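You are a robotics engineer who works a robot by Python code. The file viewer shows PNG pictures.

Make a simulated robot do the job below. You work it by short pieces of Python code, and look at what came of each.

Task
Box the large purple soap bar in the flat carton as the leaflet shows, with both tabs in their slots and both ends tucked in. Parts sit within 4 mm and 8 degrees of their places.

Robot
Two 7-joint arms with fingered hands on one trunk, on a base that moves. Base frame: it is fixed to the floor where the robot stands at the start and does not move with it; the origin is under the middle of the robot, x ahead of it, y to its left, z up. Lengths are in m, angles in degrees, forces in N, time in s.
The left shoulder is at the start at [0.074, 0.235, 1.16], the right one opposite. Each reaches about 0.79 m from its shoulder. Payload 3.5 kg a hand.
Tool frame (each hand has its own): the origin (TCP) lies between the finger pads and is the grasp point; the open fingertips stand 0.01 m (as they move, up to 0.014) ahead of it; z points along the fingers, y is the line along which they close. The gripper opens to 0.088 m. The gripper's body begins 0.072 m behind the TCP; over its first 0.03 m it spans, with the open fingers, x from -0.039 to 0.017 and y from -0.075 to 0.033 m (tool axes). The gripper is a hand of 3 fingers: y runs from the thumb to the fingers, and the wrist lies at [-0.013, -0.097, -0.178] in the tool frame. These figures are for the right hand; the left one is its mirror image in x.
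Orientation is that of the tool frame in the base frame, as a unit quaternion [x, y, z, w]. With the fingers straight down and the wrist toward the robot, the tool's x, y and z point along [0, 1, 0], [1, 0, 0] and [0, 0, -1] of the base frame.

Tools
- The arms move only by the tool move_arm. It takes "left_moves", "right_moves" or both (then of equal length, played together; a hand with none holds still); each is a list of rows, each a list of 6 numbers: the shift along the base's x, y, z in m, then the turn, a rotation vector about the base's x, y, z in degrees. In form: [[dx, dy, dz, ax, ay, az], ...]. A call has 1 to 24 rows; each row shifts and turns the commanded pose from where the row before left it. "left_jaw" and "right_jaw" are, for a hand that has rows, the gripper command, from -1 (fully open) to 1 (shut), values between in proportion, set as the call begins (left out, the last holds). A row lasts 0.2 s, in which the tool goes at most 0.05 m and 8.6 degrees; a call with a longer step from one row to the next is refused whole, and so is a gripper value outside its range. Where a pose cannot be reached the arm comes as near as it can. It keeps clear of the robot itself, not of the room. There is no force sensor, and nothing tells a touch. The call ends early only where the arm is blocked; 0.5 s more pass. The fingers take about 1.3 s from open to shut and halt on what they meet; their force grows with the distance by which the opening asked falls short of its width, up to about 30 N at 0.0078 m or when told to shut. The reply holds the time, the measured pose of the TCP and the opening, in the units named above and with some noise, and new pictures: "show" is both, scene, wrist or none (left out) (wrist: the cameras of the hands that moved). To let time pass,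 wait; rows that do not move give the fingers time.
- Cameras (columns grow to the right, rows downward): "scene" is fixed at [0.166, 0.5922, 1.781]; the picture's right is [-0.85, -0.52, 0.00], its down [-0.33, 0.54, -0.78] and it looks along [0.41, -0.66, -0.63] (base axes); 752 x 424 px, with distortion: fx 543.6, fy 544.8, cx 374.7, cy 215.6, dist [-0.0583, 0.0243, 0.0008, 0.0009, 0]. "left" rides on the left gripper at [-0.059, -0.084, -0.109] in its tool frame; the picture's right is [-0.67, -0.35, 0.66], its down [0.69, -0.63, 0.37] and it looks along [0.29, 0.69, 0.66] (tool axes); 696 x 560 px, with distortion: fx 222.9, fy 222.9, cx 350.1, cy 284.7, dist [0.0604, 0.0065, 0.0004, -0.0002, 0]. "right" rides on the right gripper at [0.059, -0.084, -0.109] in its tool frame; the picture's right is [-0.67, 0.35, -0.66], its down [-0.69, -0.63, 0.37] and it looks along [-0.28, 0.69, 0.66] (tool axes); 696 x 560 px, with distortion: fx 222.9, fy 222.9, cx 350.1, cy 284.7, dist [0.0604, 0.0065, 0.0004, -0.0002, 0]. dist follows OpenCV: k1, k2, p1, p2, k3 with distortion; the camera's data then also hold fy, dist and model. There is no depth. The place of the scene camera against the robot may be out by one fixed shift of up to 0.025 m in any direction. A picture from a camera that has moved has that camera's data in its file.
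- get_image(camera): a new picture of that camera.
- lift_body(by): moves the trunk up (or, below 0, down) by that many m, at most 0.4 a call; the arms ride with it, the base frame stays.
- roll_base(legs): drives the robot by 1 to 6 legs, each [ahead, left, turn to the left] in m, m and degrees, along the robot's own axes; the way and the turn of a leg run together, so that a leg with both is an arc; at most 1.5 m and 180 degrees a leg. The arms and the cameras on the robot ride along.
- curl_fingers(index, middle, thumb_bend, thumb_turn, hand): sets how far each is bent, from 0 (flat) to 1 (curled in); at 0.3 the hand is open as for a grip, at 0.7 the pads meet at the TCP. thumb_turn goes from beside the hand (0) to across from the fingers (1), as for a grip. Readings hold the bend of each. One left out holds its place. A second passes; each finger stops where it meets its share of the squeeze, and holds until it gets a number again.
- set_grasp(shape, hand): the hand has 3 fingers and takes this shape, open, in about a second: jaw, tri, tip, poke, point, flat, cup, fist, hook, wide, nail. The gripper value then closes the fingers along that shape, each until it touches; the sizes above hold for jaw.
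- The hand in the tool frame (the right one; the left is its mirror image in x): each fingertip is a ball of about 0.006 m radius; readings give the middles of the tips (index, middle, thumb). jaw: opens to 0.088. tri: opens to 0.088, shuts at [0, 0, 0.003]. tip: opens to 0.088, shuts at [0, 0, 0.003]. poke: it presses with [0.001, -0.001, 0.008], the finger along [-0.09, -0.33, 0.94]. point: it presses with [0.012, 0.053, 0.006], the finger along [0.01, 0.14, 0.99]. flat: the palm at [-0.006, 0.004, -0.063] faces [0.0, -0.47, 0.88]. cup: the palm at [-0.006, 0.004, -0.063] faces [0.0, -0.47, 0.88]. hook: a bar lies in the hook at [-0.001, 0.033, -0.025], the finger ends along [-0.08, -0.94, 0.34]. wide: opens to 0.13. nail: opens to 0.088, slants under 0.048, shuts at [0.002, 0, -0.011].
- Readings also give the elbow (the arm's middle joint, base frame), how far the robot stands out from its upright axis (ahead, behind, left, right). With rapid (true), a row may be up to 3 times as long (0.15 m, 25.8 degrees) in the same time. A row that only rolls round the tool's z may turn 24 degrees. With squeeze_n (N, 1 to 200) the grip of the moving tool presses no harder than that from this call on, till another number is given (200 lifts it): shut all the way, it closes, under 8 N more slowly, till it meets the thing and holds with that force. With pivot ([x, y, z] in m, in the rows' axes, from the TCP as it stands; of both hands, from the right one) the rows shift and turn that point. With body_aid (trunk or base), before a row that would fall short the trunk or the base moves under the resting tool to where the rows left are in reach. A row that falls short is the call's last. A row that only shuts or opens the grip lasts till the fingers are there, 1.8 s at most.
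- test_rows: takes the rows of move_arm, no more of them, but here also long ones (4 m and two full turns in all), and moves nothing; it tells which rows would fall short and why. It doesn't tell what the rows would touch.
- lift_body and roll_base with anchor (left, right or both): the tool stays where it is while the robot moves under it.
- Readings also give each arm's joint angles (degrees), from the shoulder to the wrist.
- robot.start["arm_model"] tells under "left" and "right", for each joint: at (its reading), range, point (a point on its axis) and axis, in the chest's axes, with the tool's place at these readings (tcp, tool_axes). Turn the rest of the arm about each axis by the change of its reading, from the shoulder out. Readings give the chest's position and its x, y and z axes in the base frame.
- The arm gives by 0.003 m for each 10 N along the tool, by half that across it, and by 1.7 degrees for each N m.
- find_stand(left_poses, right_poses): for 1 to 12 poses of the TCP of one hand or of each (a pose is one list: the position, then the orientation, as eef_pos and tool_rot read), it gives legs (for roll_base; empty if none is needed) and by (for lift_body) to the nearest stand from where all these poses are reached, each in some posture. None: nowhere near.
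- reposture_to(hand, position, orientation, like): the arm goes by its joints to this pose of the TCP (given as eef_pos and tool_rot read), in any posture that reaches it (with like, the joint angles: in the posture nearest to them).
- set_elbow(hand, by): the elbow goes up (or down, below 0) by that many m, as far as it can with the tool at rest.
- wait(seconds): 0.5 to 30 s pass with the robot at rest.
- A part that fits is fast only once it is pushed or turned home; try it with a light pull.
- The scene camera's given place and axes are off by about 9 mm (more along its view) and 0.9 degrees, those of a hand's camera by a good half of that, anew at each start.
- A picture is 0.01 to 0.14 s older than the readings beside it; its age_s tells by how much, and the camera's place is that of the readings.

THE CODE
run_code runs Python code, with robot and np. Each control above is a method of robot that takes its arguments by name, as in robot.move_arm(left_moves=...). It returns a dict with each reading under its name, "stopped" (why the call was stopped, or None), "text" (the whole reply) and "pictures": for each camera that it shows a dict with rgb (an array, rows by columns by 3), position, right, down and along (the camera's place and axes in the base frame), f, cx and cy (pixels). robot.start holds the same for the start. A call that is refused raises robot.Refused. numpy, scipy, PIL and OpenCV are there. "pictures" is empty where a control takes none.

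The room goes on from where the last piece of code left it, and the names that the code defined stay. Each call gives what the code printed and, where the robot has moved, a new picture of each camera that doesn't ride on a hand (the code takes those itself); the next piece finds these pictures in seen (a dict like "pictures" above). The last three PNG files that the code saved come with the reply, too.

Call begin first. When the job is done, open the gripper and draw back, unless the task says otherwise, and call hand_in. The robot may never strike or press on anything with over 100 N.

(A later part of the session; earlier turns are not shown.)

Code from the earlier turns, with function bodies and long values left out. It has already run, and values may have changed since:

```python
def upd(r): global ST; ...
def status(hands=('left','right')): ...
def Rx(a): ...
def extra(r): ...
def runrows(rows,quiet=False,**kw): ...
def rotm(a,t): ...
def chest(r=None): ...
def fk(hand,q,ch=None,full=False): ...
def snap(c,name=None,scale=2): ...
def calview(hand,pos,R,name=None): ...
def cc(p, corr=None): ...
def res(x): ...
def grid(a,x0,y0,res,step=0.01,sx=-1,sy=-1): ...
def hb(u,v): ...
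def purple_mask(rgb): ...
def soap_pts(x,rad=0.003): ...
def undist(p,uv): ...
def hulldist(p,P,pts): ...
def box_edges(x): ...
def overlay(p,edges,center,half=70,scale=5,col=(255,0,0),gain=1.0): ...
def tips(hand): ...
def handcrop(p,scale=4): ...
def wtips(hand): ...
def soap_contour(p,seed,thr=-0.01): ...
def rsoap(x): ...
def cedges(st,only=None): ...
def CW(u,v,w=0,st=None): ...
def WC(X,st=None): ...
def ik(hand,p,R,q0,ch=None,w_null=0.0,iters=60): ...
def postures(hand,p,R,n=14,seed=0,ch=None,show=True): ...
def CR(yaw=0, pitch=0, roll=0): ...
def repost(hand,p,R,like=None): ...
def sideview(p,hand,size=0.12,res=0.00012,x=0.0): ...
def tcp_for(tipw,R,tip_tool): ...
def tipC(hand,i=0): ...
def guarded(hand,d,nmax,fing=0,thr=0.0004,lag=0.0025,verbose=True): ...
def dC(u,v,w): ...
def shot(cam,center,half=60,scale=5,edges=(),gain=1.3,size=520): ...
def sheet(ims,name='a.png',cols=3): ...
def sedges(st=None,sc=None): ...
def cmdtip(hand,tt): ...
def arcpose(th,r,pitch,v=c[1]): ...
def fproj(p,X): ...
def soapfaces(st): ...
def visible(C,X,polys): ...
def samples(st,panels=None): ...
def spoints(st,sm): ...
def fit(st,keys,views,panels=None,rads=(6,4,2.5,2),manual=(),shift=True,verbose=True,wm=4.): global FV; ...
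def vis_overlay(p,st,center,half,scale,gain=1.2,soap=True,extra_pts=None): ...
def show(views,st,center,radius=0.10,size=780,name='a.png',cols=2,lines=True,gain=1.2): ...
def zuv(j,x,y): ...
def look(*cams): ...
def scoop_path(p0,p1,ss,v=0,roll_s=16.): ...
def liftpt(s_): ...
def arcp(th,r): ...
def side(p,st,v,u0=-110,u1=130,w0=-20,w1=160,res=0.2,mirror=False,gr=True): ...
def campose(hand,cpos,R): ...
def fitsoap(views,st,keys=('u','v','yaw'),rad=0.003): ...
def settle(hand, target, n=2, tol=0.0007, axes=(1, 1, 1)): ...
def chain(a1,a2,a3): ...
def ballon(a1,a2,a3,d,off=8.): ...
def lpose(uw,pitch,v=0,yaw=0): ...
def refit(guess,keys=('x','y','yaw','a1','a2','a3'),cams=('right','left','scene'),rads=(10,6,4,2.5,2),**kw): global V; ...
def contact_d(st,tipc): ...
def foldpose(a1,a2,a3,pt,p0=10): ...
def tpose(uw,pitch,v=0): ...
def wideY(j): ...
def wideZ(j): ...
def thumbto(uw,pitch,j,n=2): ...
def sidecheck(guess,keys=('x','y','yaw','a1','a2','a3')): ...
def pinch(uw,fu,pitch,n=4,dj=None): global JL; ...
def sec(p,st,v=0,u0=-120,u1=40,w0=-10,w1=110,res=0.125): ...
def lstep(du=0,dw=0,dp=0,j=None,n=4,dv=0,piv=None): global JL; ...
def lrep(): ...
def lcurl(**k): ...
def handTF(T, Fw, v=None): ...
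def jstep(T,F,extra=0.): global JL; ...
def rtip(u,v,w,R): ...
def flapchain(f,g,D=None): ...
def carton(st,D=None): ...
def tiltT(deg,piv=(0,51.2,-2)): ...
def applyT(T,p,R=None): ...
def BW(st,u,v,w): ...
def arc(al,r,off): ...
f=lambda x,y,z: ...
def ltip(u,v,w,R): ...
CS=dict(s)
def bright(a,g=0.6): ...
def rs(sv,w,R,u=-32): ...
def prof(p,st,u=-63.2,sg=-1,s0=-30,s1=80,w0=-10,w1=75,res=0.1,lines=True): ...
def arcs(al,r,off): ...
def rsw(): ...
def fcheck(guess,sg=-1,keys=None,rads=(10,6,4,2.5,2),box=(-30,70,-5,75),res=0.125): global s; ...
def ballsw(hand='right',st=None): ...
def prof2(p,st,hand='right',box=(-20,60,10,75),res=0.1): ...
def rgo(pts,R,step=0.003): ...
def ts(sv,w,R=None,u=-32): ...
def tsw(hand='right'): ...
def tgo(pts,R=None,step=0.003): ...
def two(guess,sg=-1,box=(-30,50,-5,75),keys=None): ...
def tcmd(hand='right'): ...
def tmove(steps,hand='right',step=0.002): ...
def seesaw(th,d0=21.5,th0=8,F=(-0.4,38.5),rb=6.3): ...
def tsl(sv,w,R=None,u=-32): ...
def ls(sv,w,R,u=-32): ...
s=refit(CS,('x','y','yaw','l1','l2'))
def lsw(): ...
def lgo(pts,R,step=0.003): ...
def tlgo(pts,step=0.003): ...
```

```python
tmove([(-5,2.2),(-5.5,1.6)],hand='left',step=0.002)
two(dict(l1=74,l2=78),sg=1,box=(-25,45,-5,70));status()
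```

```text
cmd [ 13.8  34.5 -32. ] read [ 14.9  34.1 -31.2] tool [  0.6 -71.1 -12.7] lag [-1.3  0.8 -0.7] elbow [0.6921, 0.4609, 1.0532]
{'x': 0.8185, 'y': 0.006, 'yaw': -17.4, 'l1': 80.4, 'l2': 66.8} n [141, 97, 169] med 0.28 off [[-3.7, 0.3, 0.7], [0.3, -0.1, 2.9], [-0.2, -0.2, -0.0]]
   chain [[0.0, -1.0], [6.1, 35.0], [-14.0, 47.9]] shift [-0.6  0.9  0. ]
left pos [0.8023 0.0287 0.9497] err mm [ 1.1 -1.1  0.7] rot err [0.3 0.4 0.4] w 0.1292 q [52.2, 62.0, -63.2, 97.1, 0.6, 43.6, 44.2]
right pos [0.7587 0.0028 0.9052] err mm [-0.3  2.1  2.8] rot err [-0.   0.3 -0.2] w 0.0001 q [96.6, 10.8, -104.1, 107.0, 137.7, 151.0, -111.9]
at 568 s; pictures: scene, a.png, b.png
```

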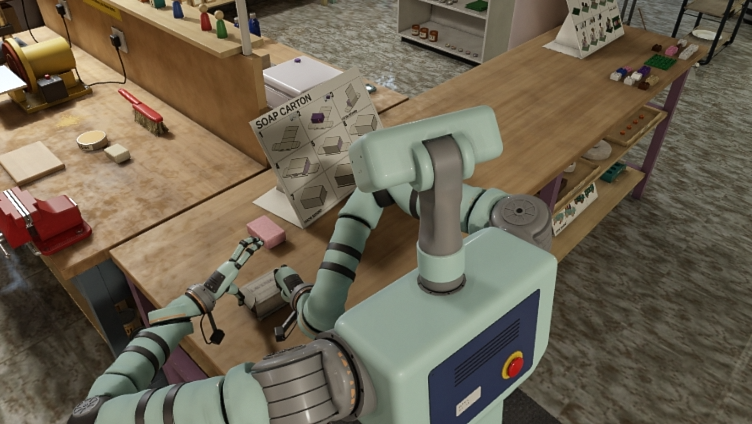

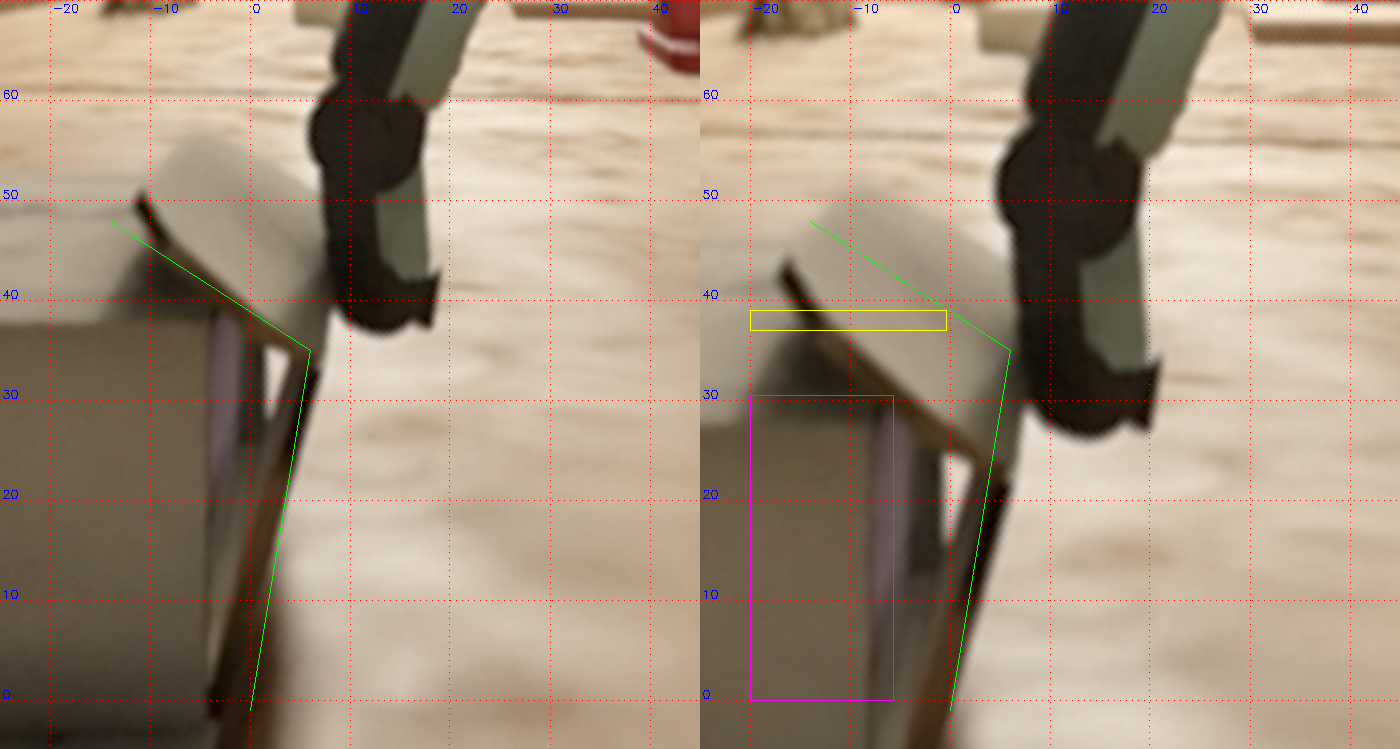

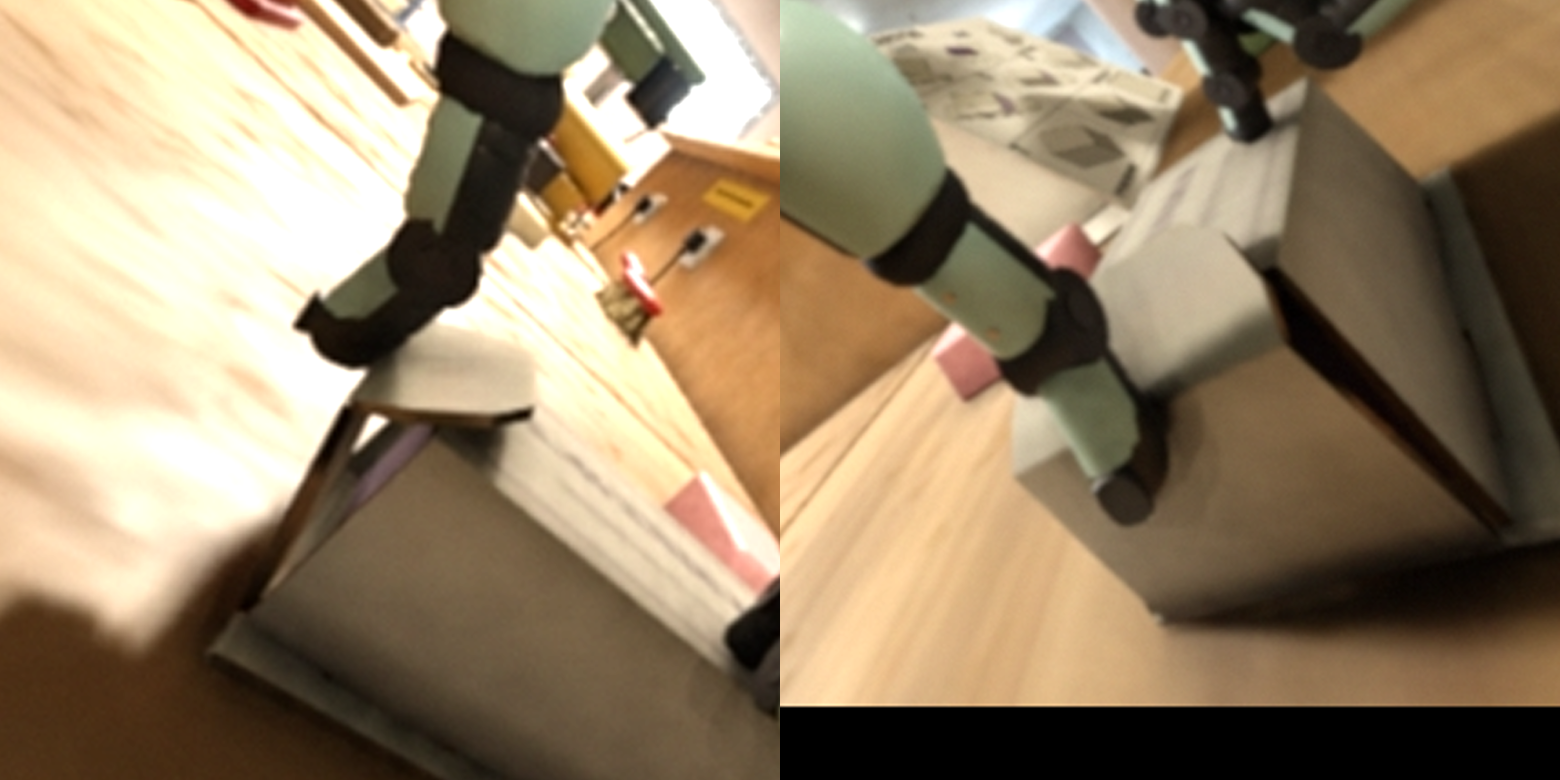

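```python
upd(robot.wait(seconds=30))
tmove([(6,-1.5),(8,-3),(10,-1)],hand='left',step=0.003)
s.update(x=0.8180,y=0.0032,yaw=-16.8)
two(dict(l1=52,l2=78),sg=1,box=(-25,45,-5,70))
```

```text
cmd [ 37.8  29.  -32. ] read [ 37.3  27.  -31.7] tool [  0.6 -71.1 -12.7] lag [-0.7  2.2  0.7] elbow [0.6857, 0.4712, 1.0589]
{'x': 0.8187, 'y': 0.0037, 'yaw': -17.0, 'l1': 55.4, 'l2': 77.7} n [186, 143, 174] med 0.25 off [[-0.1, -0.2, -0.1], [-0.2, -6.7, 0.8], [0.4, 0.4, 0.0]]
   chain [[0.0, -1.0], [20.7, 29.1], [4.5, 46.4]] shift [ 0.2 -1.2  0. ]
at 601 s; pictures: scene, a.png, b.png
```

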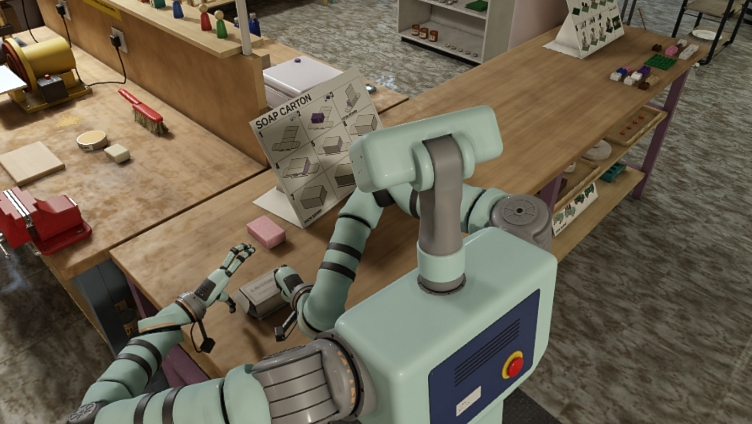

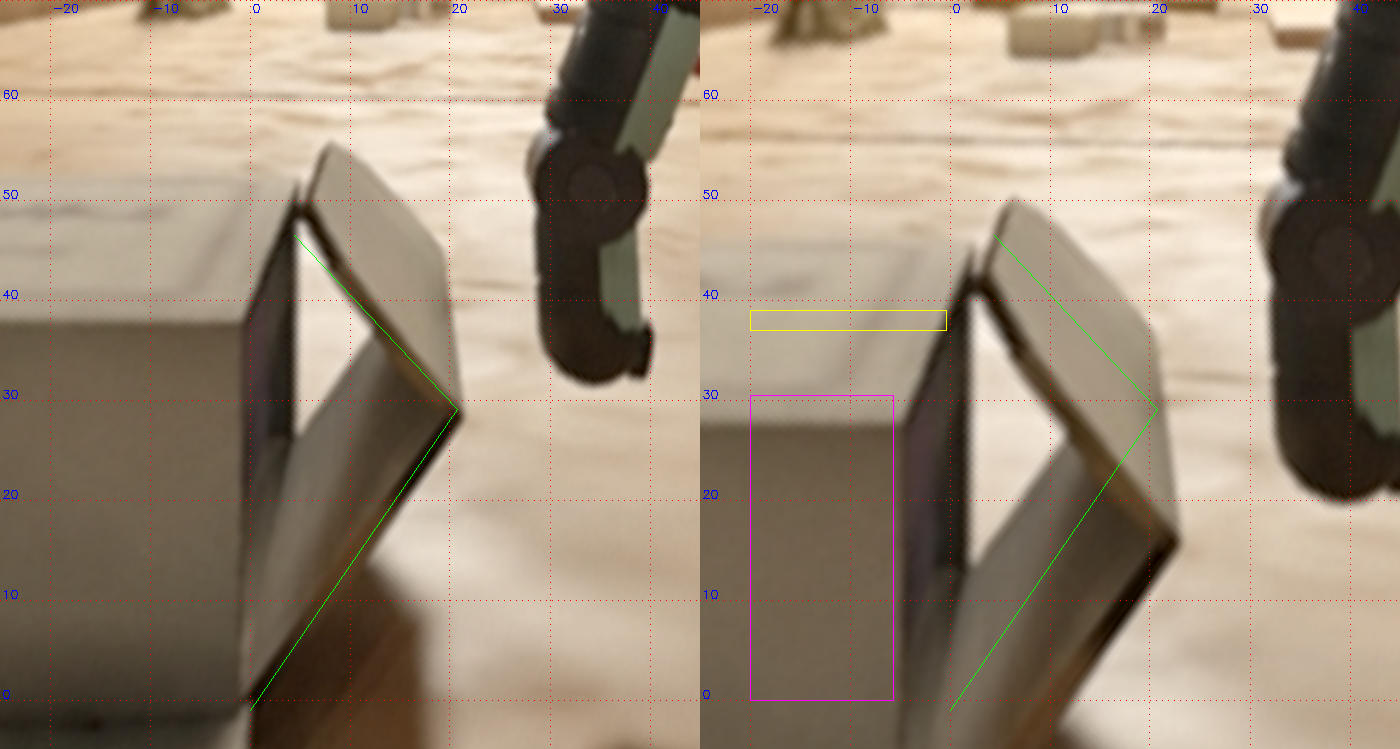

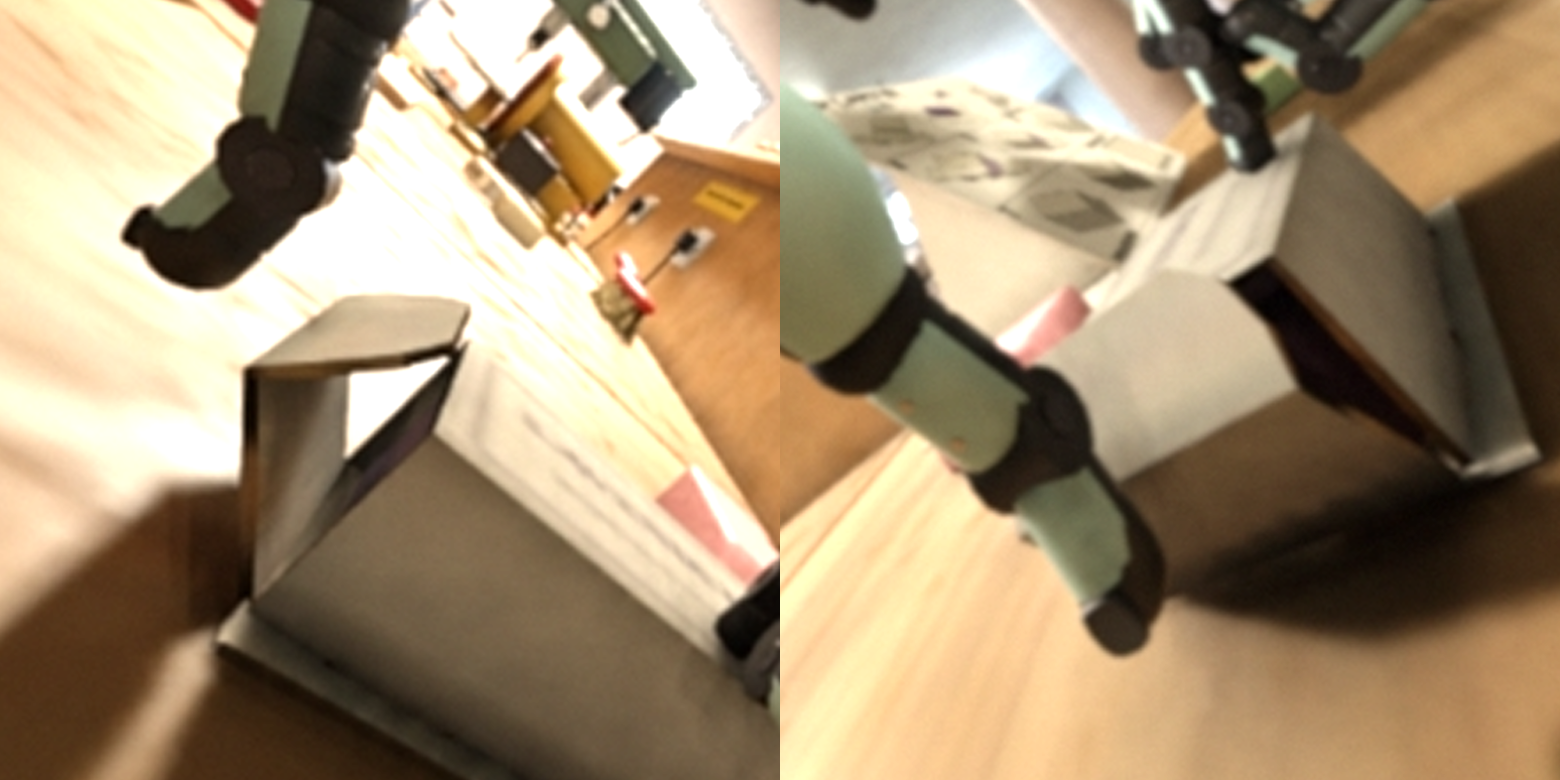

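```python
CS.update(x=0.8185,y=0.0036,yaw=-16.9);L4=CR(-80,-58)
tlgo([(38,56),(15,56)],step=0.008)
tlgo([(12.6,49),(10.6,43.3)],step=0.0015)
two(dict(l1=52,l2=96),sg=1,box=(-25,45,-5,70))
```

```text
cmd [ 15.   57.5 -32. ] read [ 15.1  55.3 -31.3] tool [  0.6 -71.1 -12.7] lag [-1.3  1.8  1.1] elbow [0.6955, 0.4635, 1.0638]
cmd [ 10.6  44.8 -32. ] read [ 10.6  42.1 -31.7] tool [  0.6 -71.1 -12.7] lag [-0.8  1.9  1.6] elbow [0.6946, 0.4609, 1.0596]
{'x': 0.8184, 'y': 0.0043, 'yaw': -17.1, 'l1': 55.3, 'l2': 94.0} n [150, 102, 154] med 0.25 off [[0.3, 0.1, -0.5], [-1.1, -1.5, 1.5], [0.1, 0.2, -0.1]]
   chain [[0.0, -1.0], [20.8, 29.0], [0.3, 41.2]] shift [-0.3  0.7  0. ]
at 605 s; pictures: scene, a.png, b.png
```

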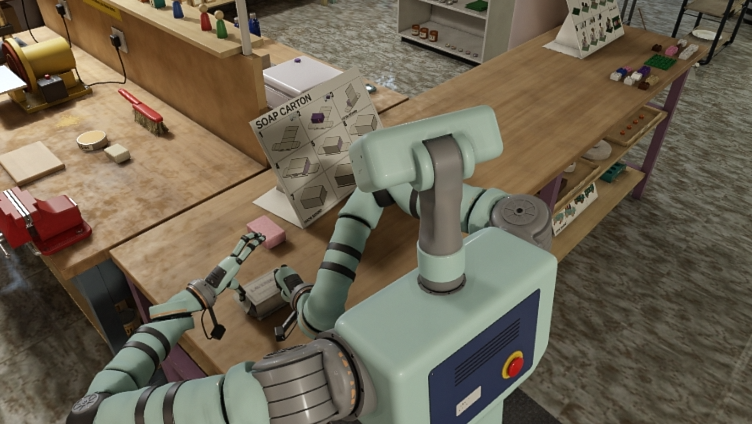

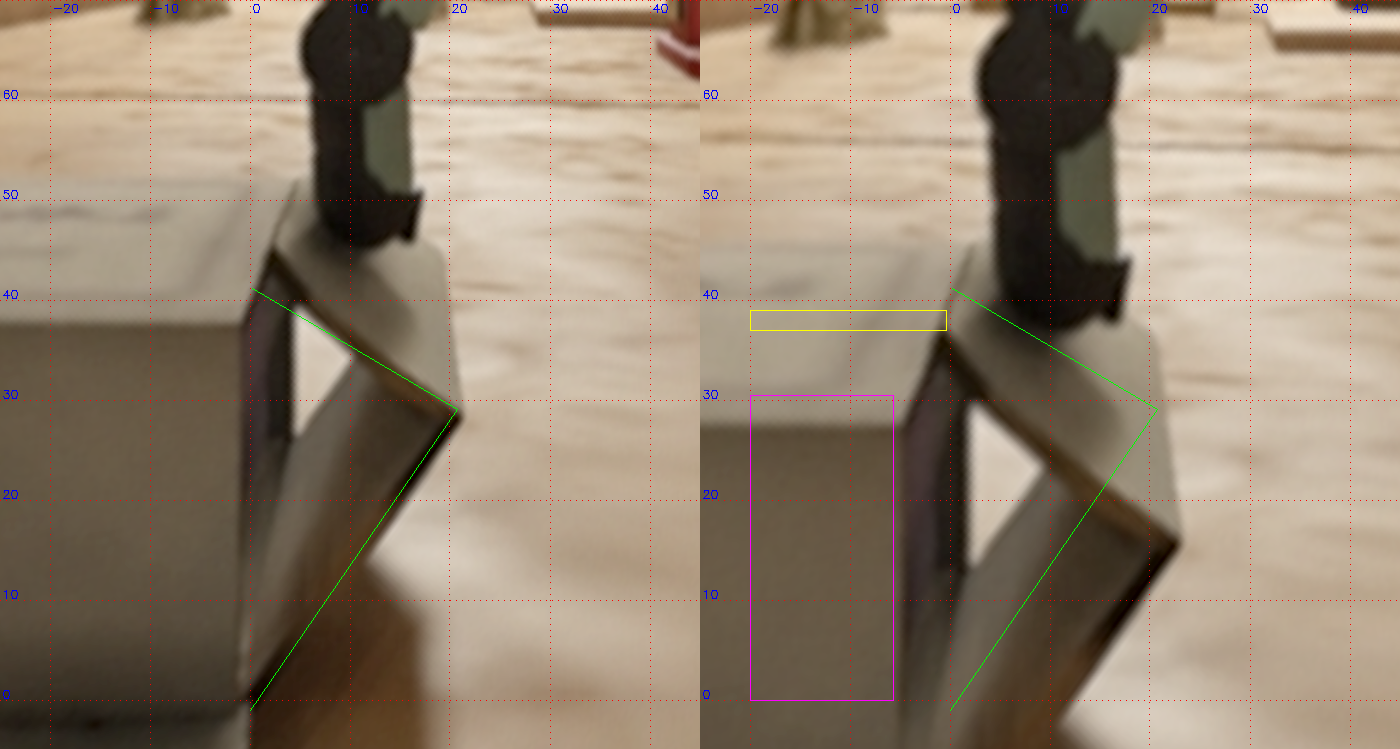

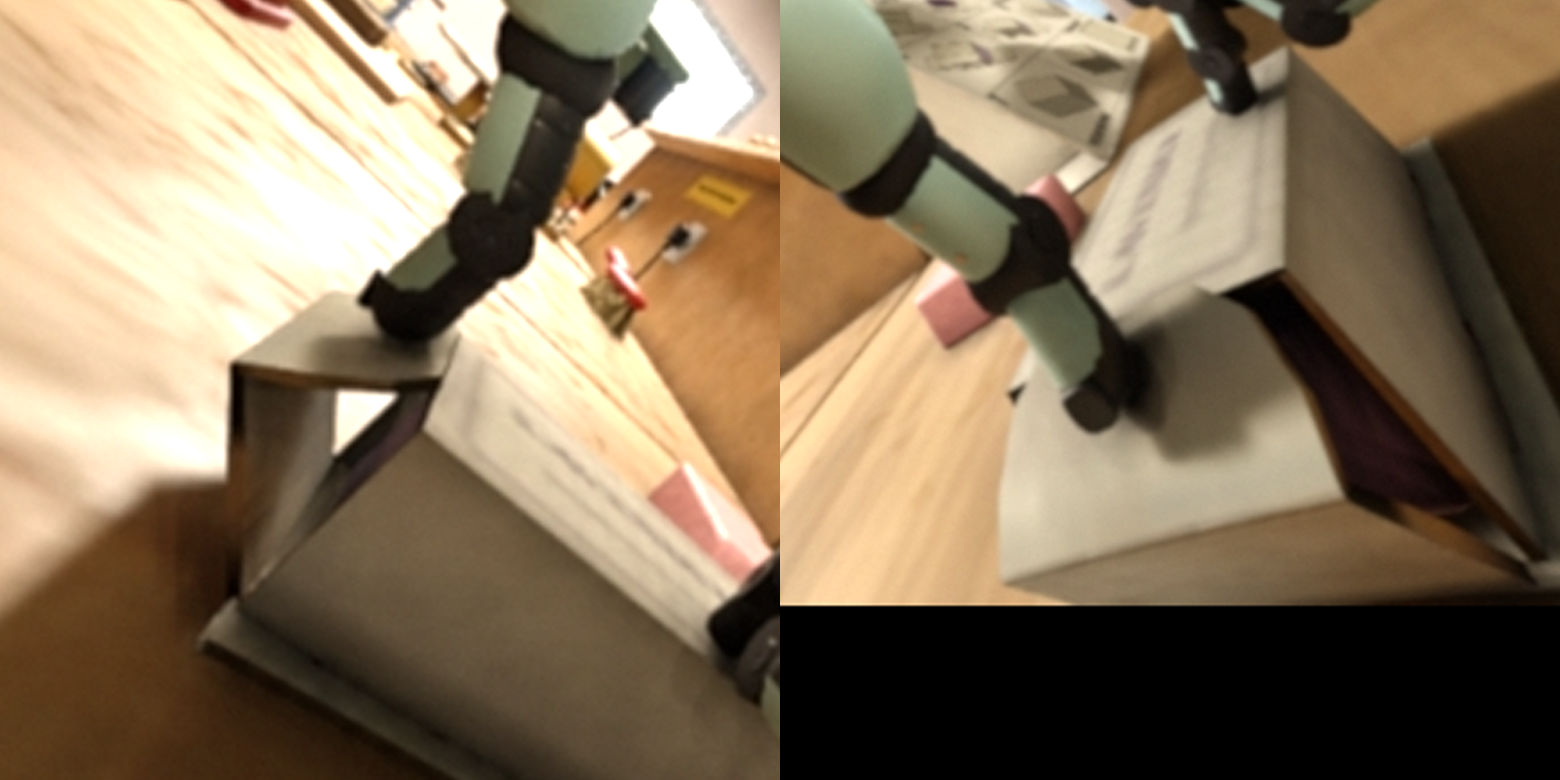

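```python
tmove([(1.7,-1.5),(0.5,-3),(-0.7,-2.2)],hand='left',step=0.001)
two(dict(l1=50,l2=117),sg=1,box=(-25,45,-5,70))
```

```text
cmd [ 12.1  38.1 -32. ] read [ 10.9  36.7 -29.7] tool [  1.3 -71.2 -12.6] lag [-2.2  3.3  0.2] elbow [0.6936, 0.4564, 1.0569]
{'x': 0.8182, 'y': 0.0041, 'yaw': -17.0, 'l1': 50.4, 'l2': 108.5} n [158, 107, 190] med 0.29 off [[0.3, -0.5, -0.5], [-0.5, 6.7, 4.0], [0.1, 0.3, -0.1]]
   chain [[0.0, -1.0], [23.3, 27.1], [1.1, 35.7]] shift [-0.5  0.3  0. ]
at 607 s; pictures: scene, a.png, b.png
```

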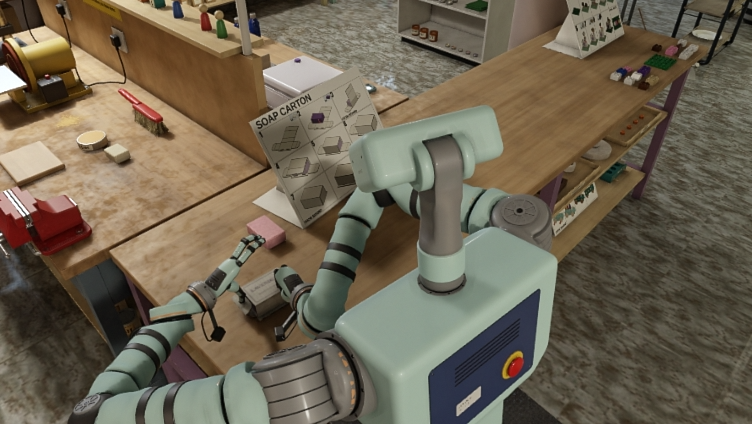

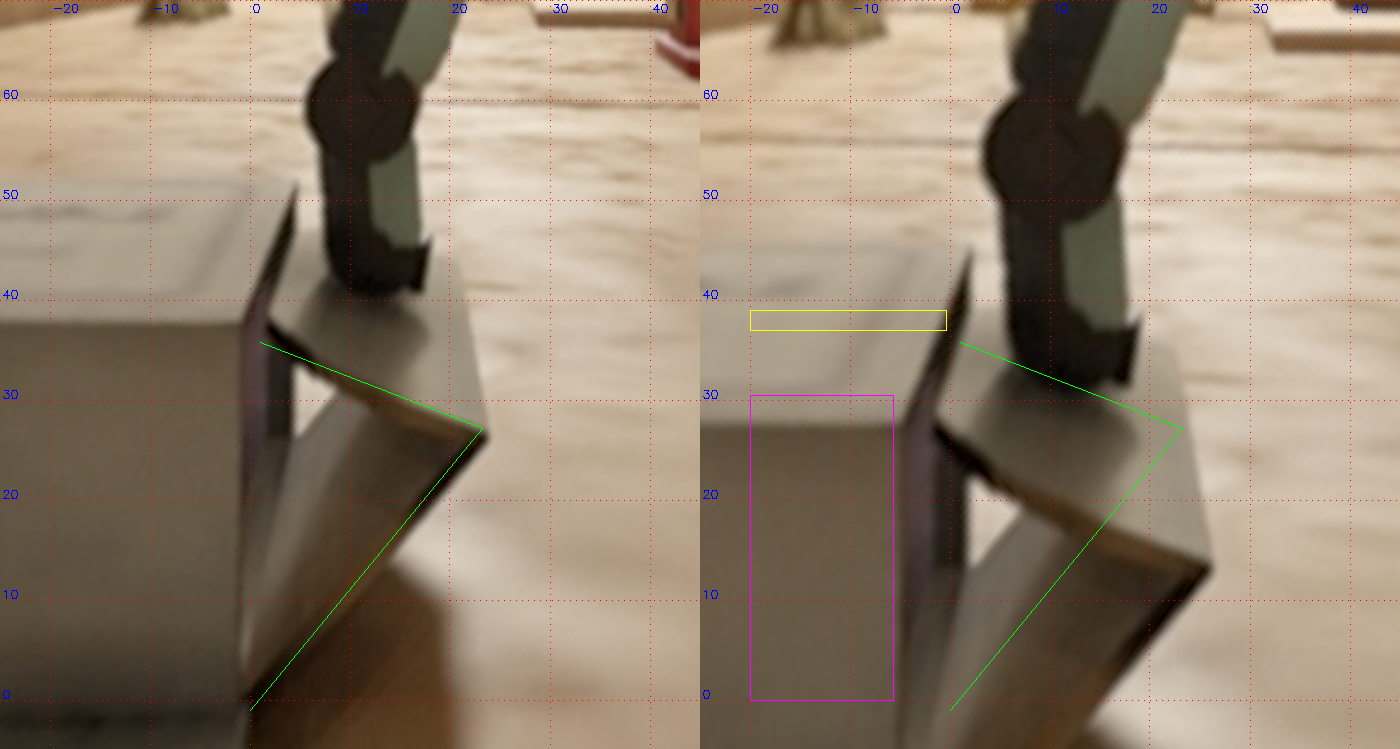

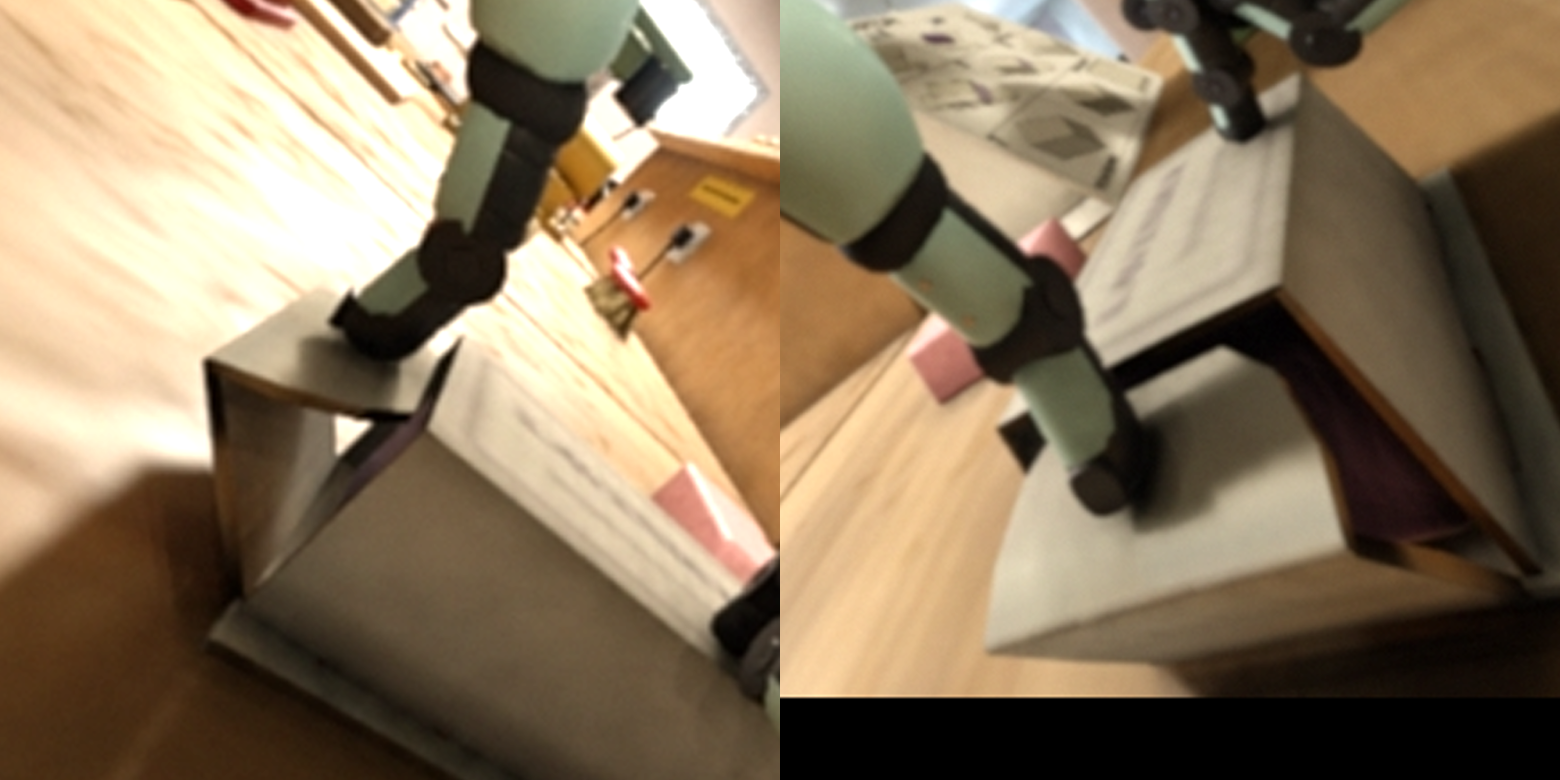

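```python
tmove([(-0.8,-1.3),(-2.0,0),(-2,0.8)],hand='left',step=0.001)
two(dict(l1=55,l2=113),sg=1,box=(-25,45,-5,70))
```

```text
cmd [  7.3  37.6 -32. ] read [  7.   36.9 -32.8] tool [ -0.9 -71.  -12.7] lag [-1.1  1.8 -0.4] elbow [0.6964, 0.4574, 1.054]
{'x': 0.8187, 'y': 0.0032, 'yaw': -16.9, 'l1': 55.1, 'l2': 107.6} n [131, 88, 174] med 0.24 off [[-0.9, -0.4, -0.0], [0.0, 0.4, 2.7], [0.4, 0.0, 0.2]]
   chain [[0.0, -1.0], [20.9, 28.9], [-1.8, 36.0]] shift [ 0.3 -0.4  0. ]
at 610 s; pictures: scene, a.png, b.png
```

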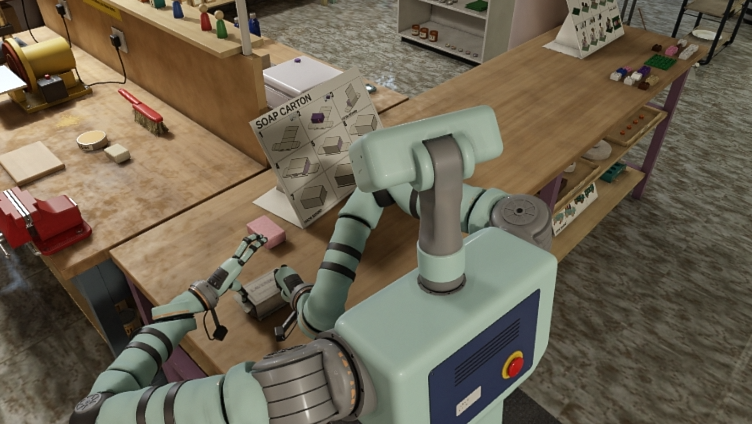

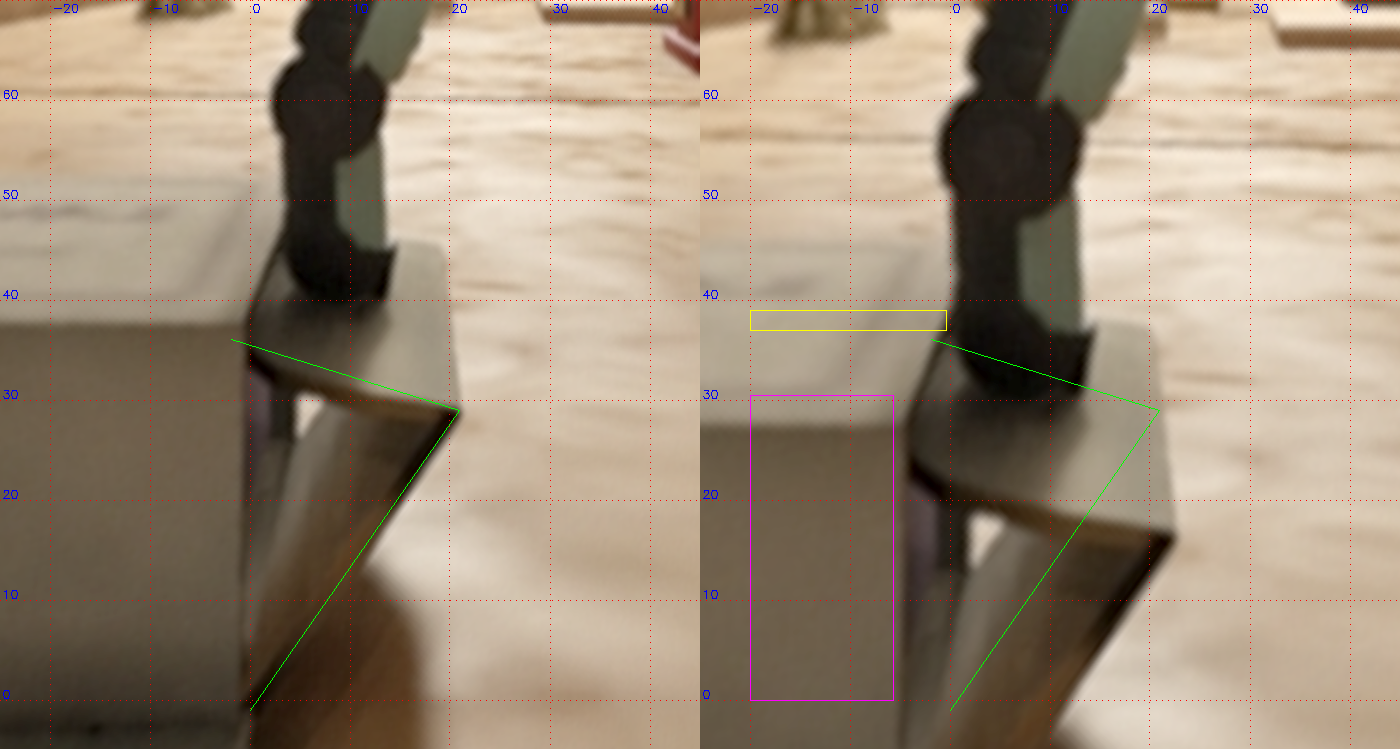

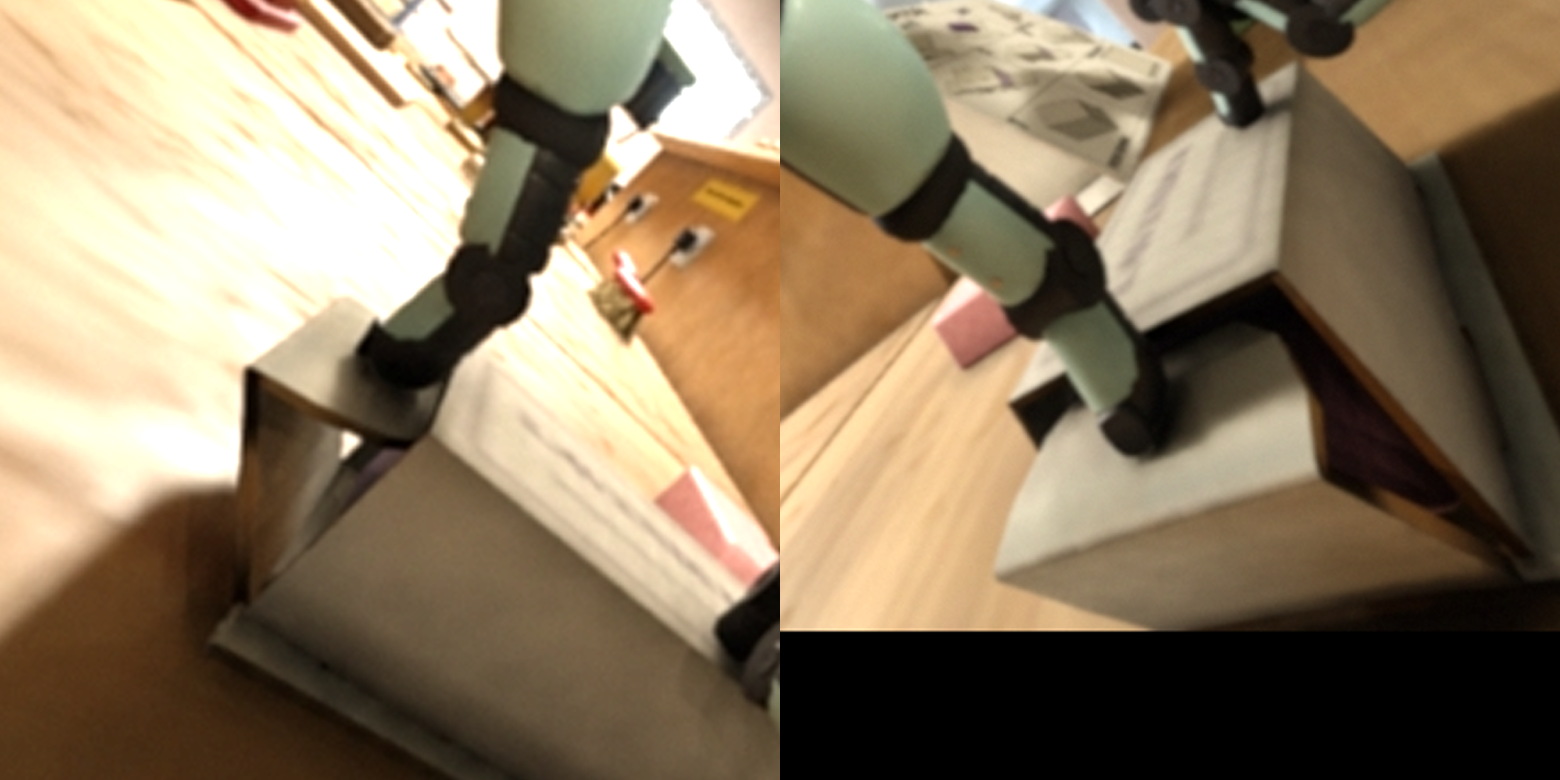

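```python
tmove([(-1.2,1.0)],hand='left',step=0.001)
upd(robot.wait(seconds=6))
tmove([(0,2),(0.7,2),(1.5,3),(3,3)],hand='left',step=0.001)
two(dict(l1=57,l2=106),sg=1,box=(-25,45,-5,70))
```

```text
cmd [  6.1  38.6 -32. ] read [  4.9  39.1 -31.6] tool [  0.  -70.7 -12.5] lag [-1.5  2.7 -1.3] elbow [0.6964, 0.4574, 1.054]
cmd [ 11.3  48.6 -32. ] read [ 10.2  47.8 -33.7] tool [ -1.1 -71.6 -12.9] lag [-0.5  3.  -0.8] elbow [0.6936, 0.4622, 1.0599]
{'x': 0.8185, 'y': 0.0036, 'yaw': -16.9, 'l1': 55.6, 'l2': 105.3} n [131, 97, 169] med 0.22 off [[-0.2, -0.3, -0.3], [-0.0, 3.2, 3.6], [0.2, 0.1, 0.1]]
   chain [[0.0, -1.0], [20.6, 29.1], [-1.9, 36.9]] shift [-0.  -0.1  0. ]
at 620 s; pictures: scene, a.png, b.png
```

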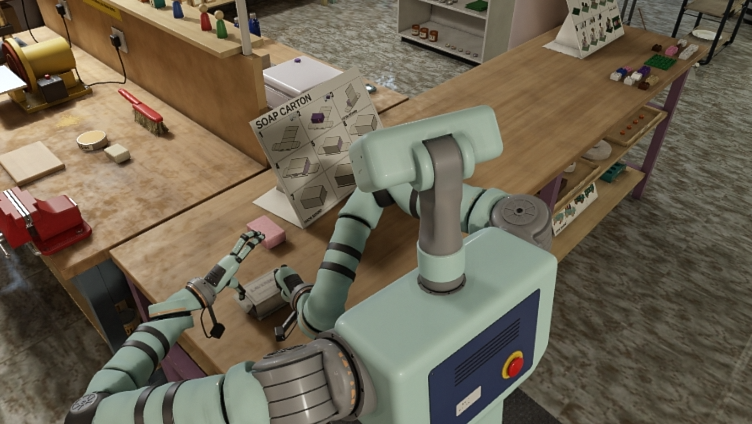

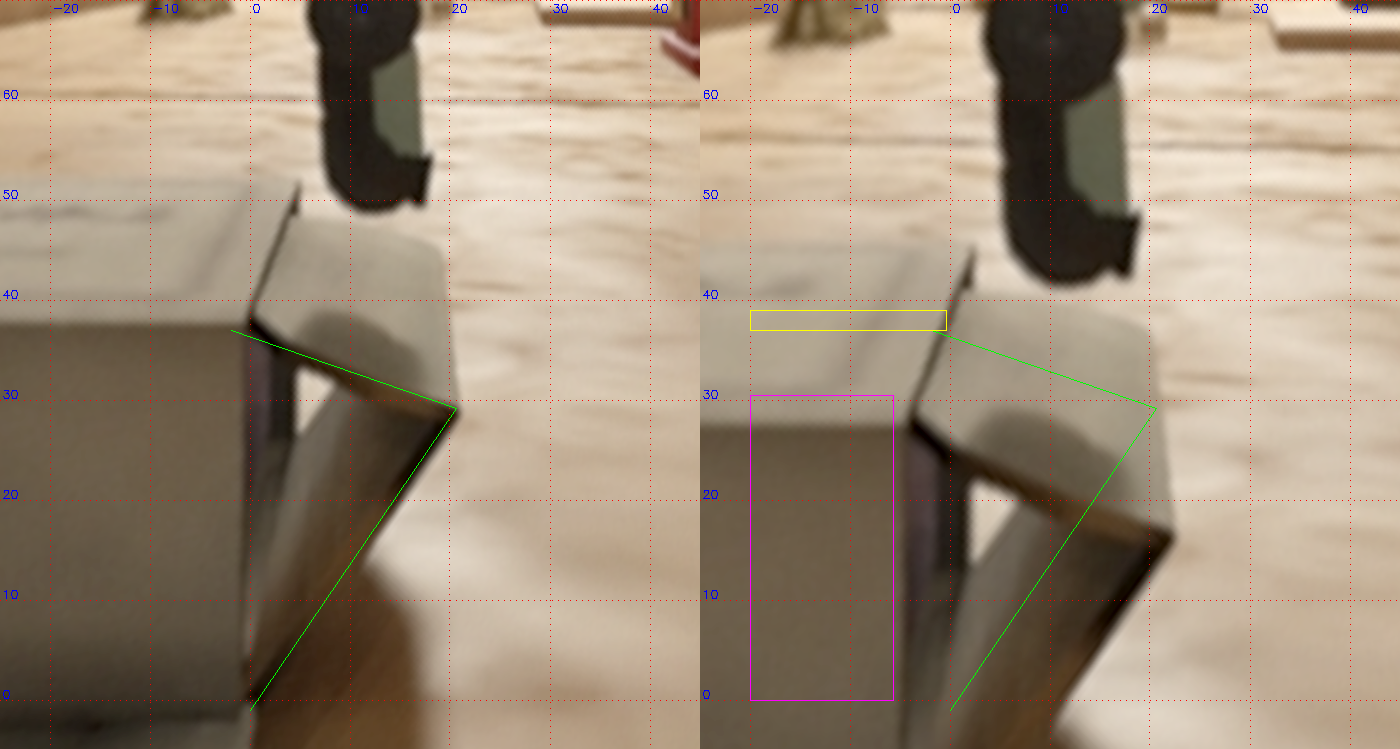

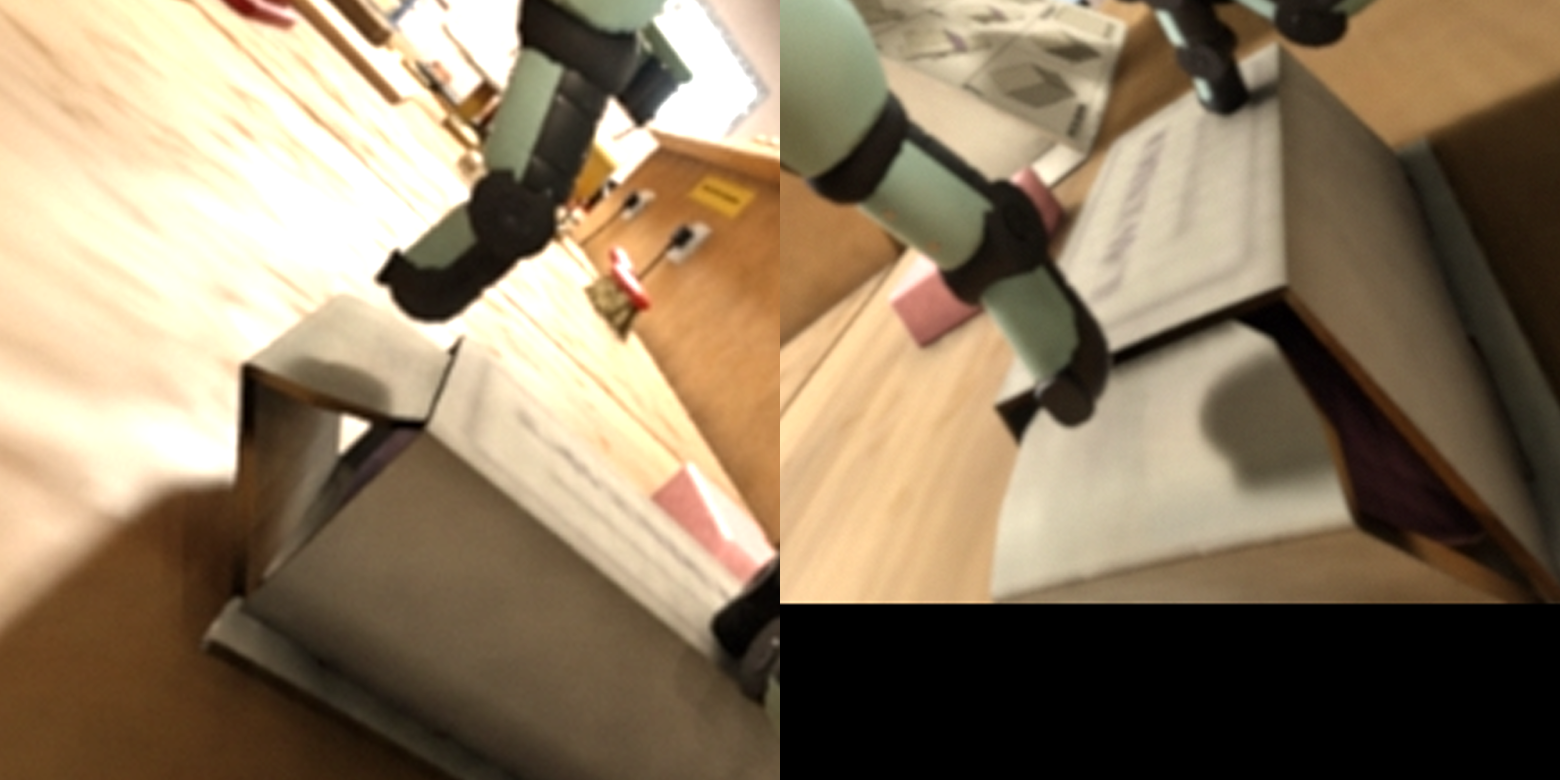

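```python
tlgo([(34,47),(34,27)],step=0.007)
tlgo([(28,27),(20,30)],step=0.002)
two(dict(l1=68,l2=103),sg=1,box=(-25,45,-5,70))
```

```text
cmd [ 34.   28.5 -32. ] read [ 35.1  26.  -33.6] tool [ -1.1 -71.6 -12.9] lag [-0.6  0.9  1. ] elbow [0.6889, 0.4684, 1.0581]
cmd [ 20.   31.5 -32. ] read [ 20.7  30.3 -30.9] tool [  1.2 -71.5 -12.8] lag [-1.1  1.7 -0.1] elbow [0.6919, 0.4632, 1.0548]
{'x': 0.8193, 'y': 0.0036, 'yaw': -16.9, 'l1': 68.4, 'l2': 106.3} n [131, 103, 168] med 0.24 off [[-0.0, 0.0, 0.0], [-0.4, -0.2, 3.3], [0.6, 0.2, 0.2]]
   chain [[0.0, -1.0], [13.4, 32.9], [-10.3, 35.2]] shift [0.8 0.2 0. ]
at 624 s; pictures: scene, a.png, b.png
```

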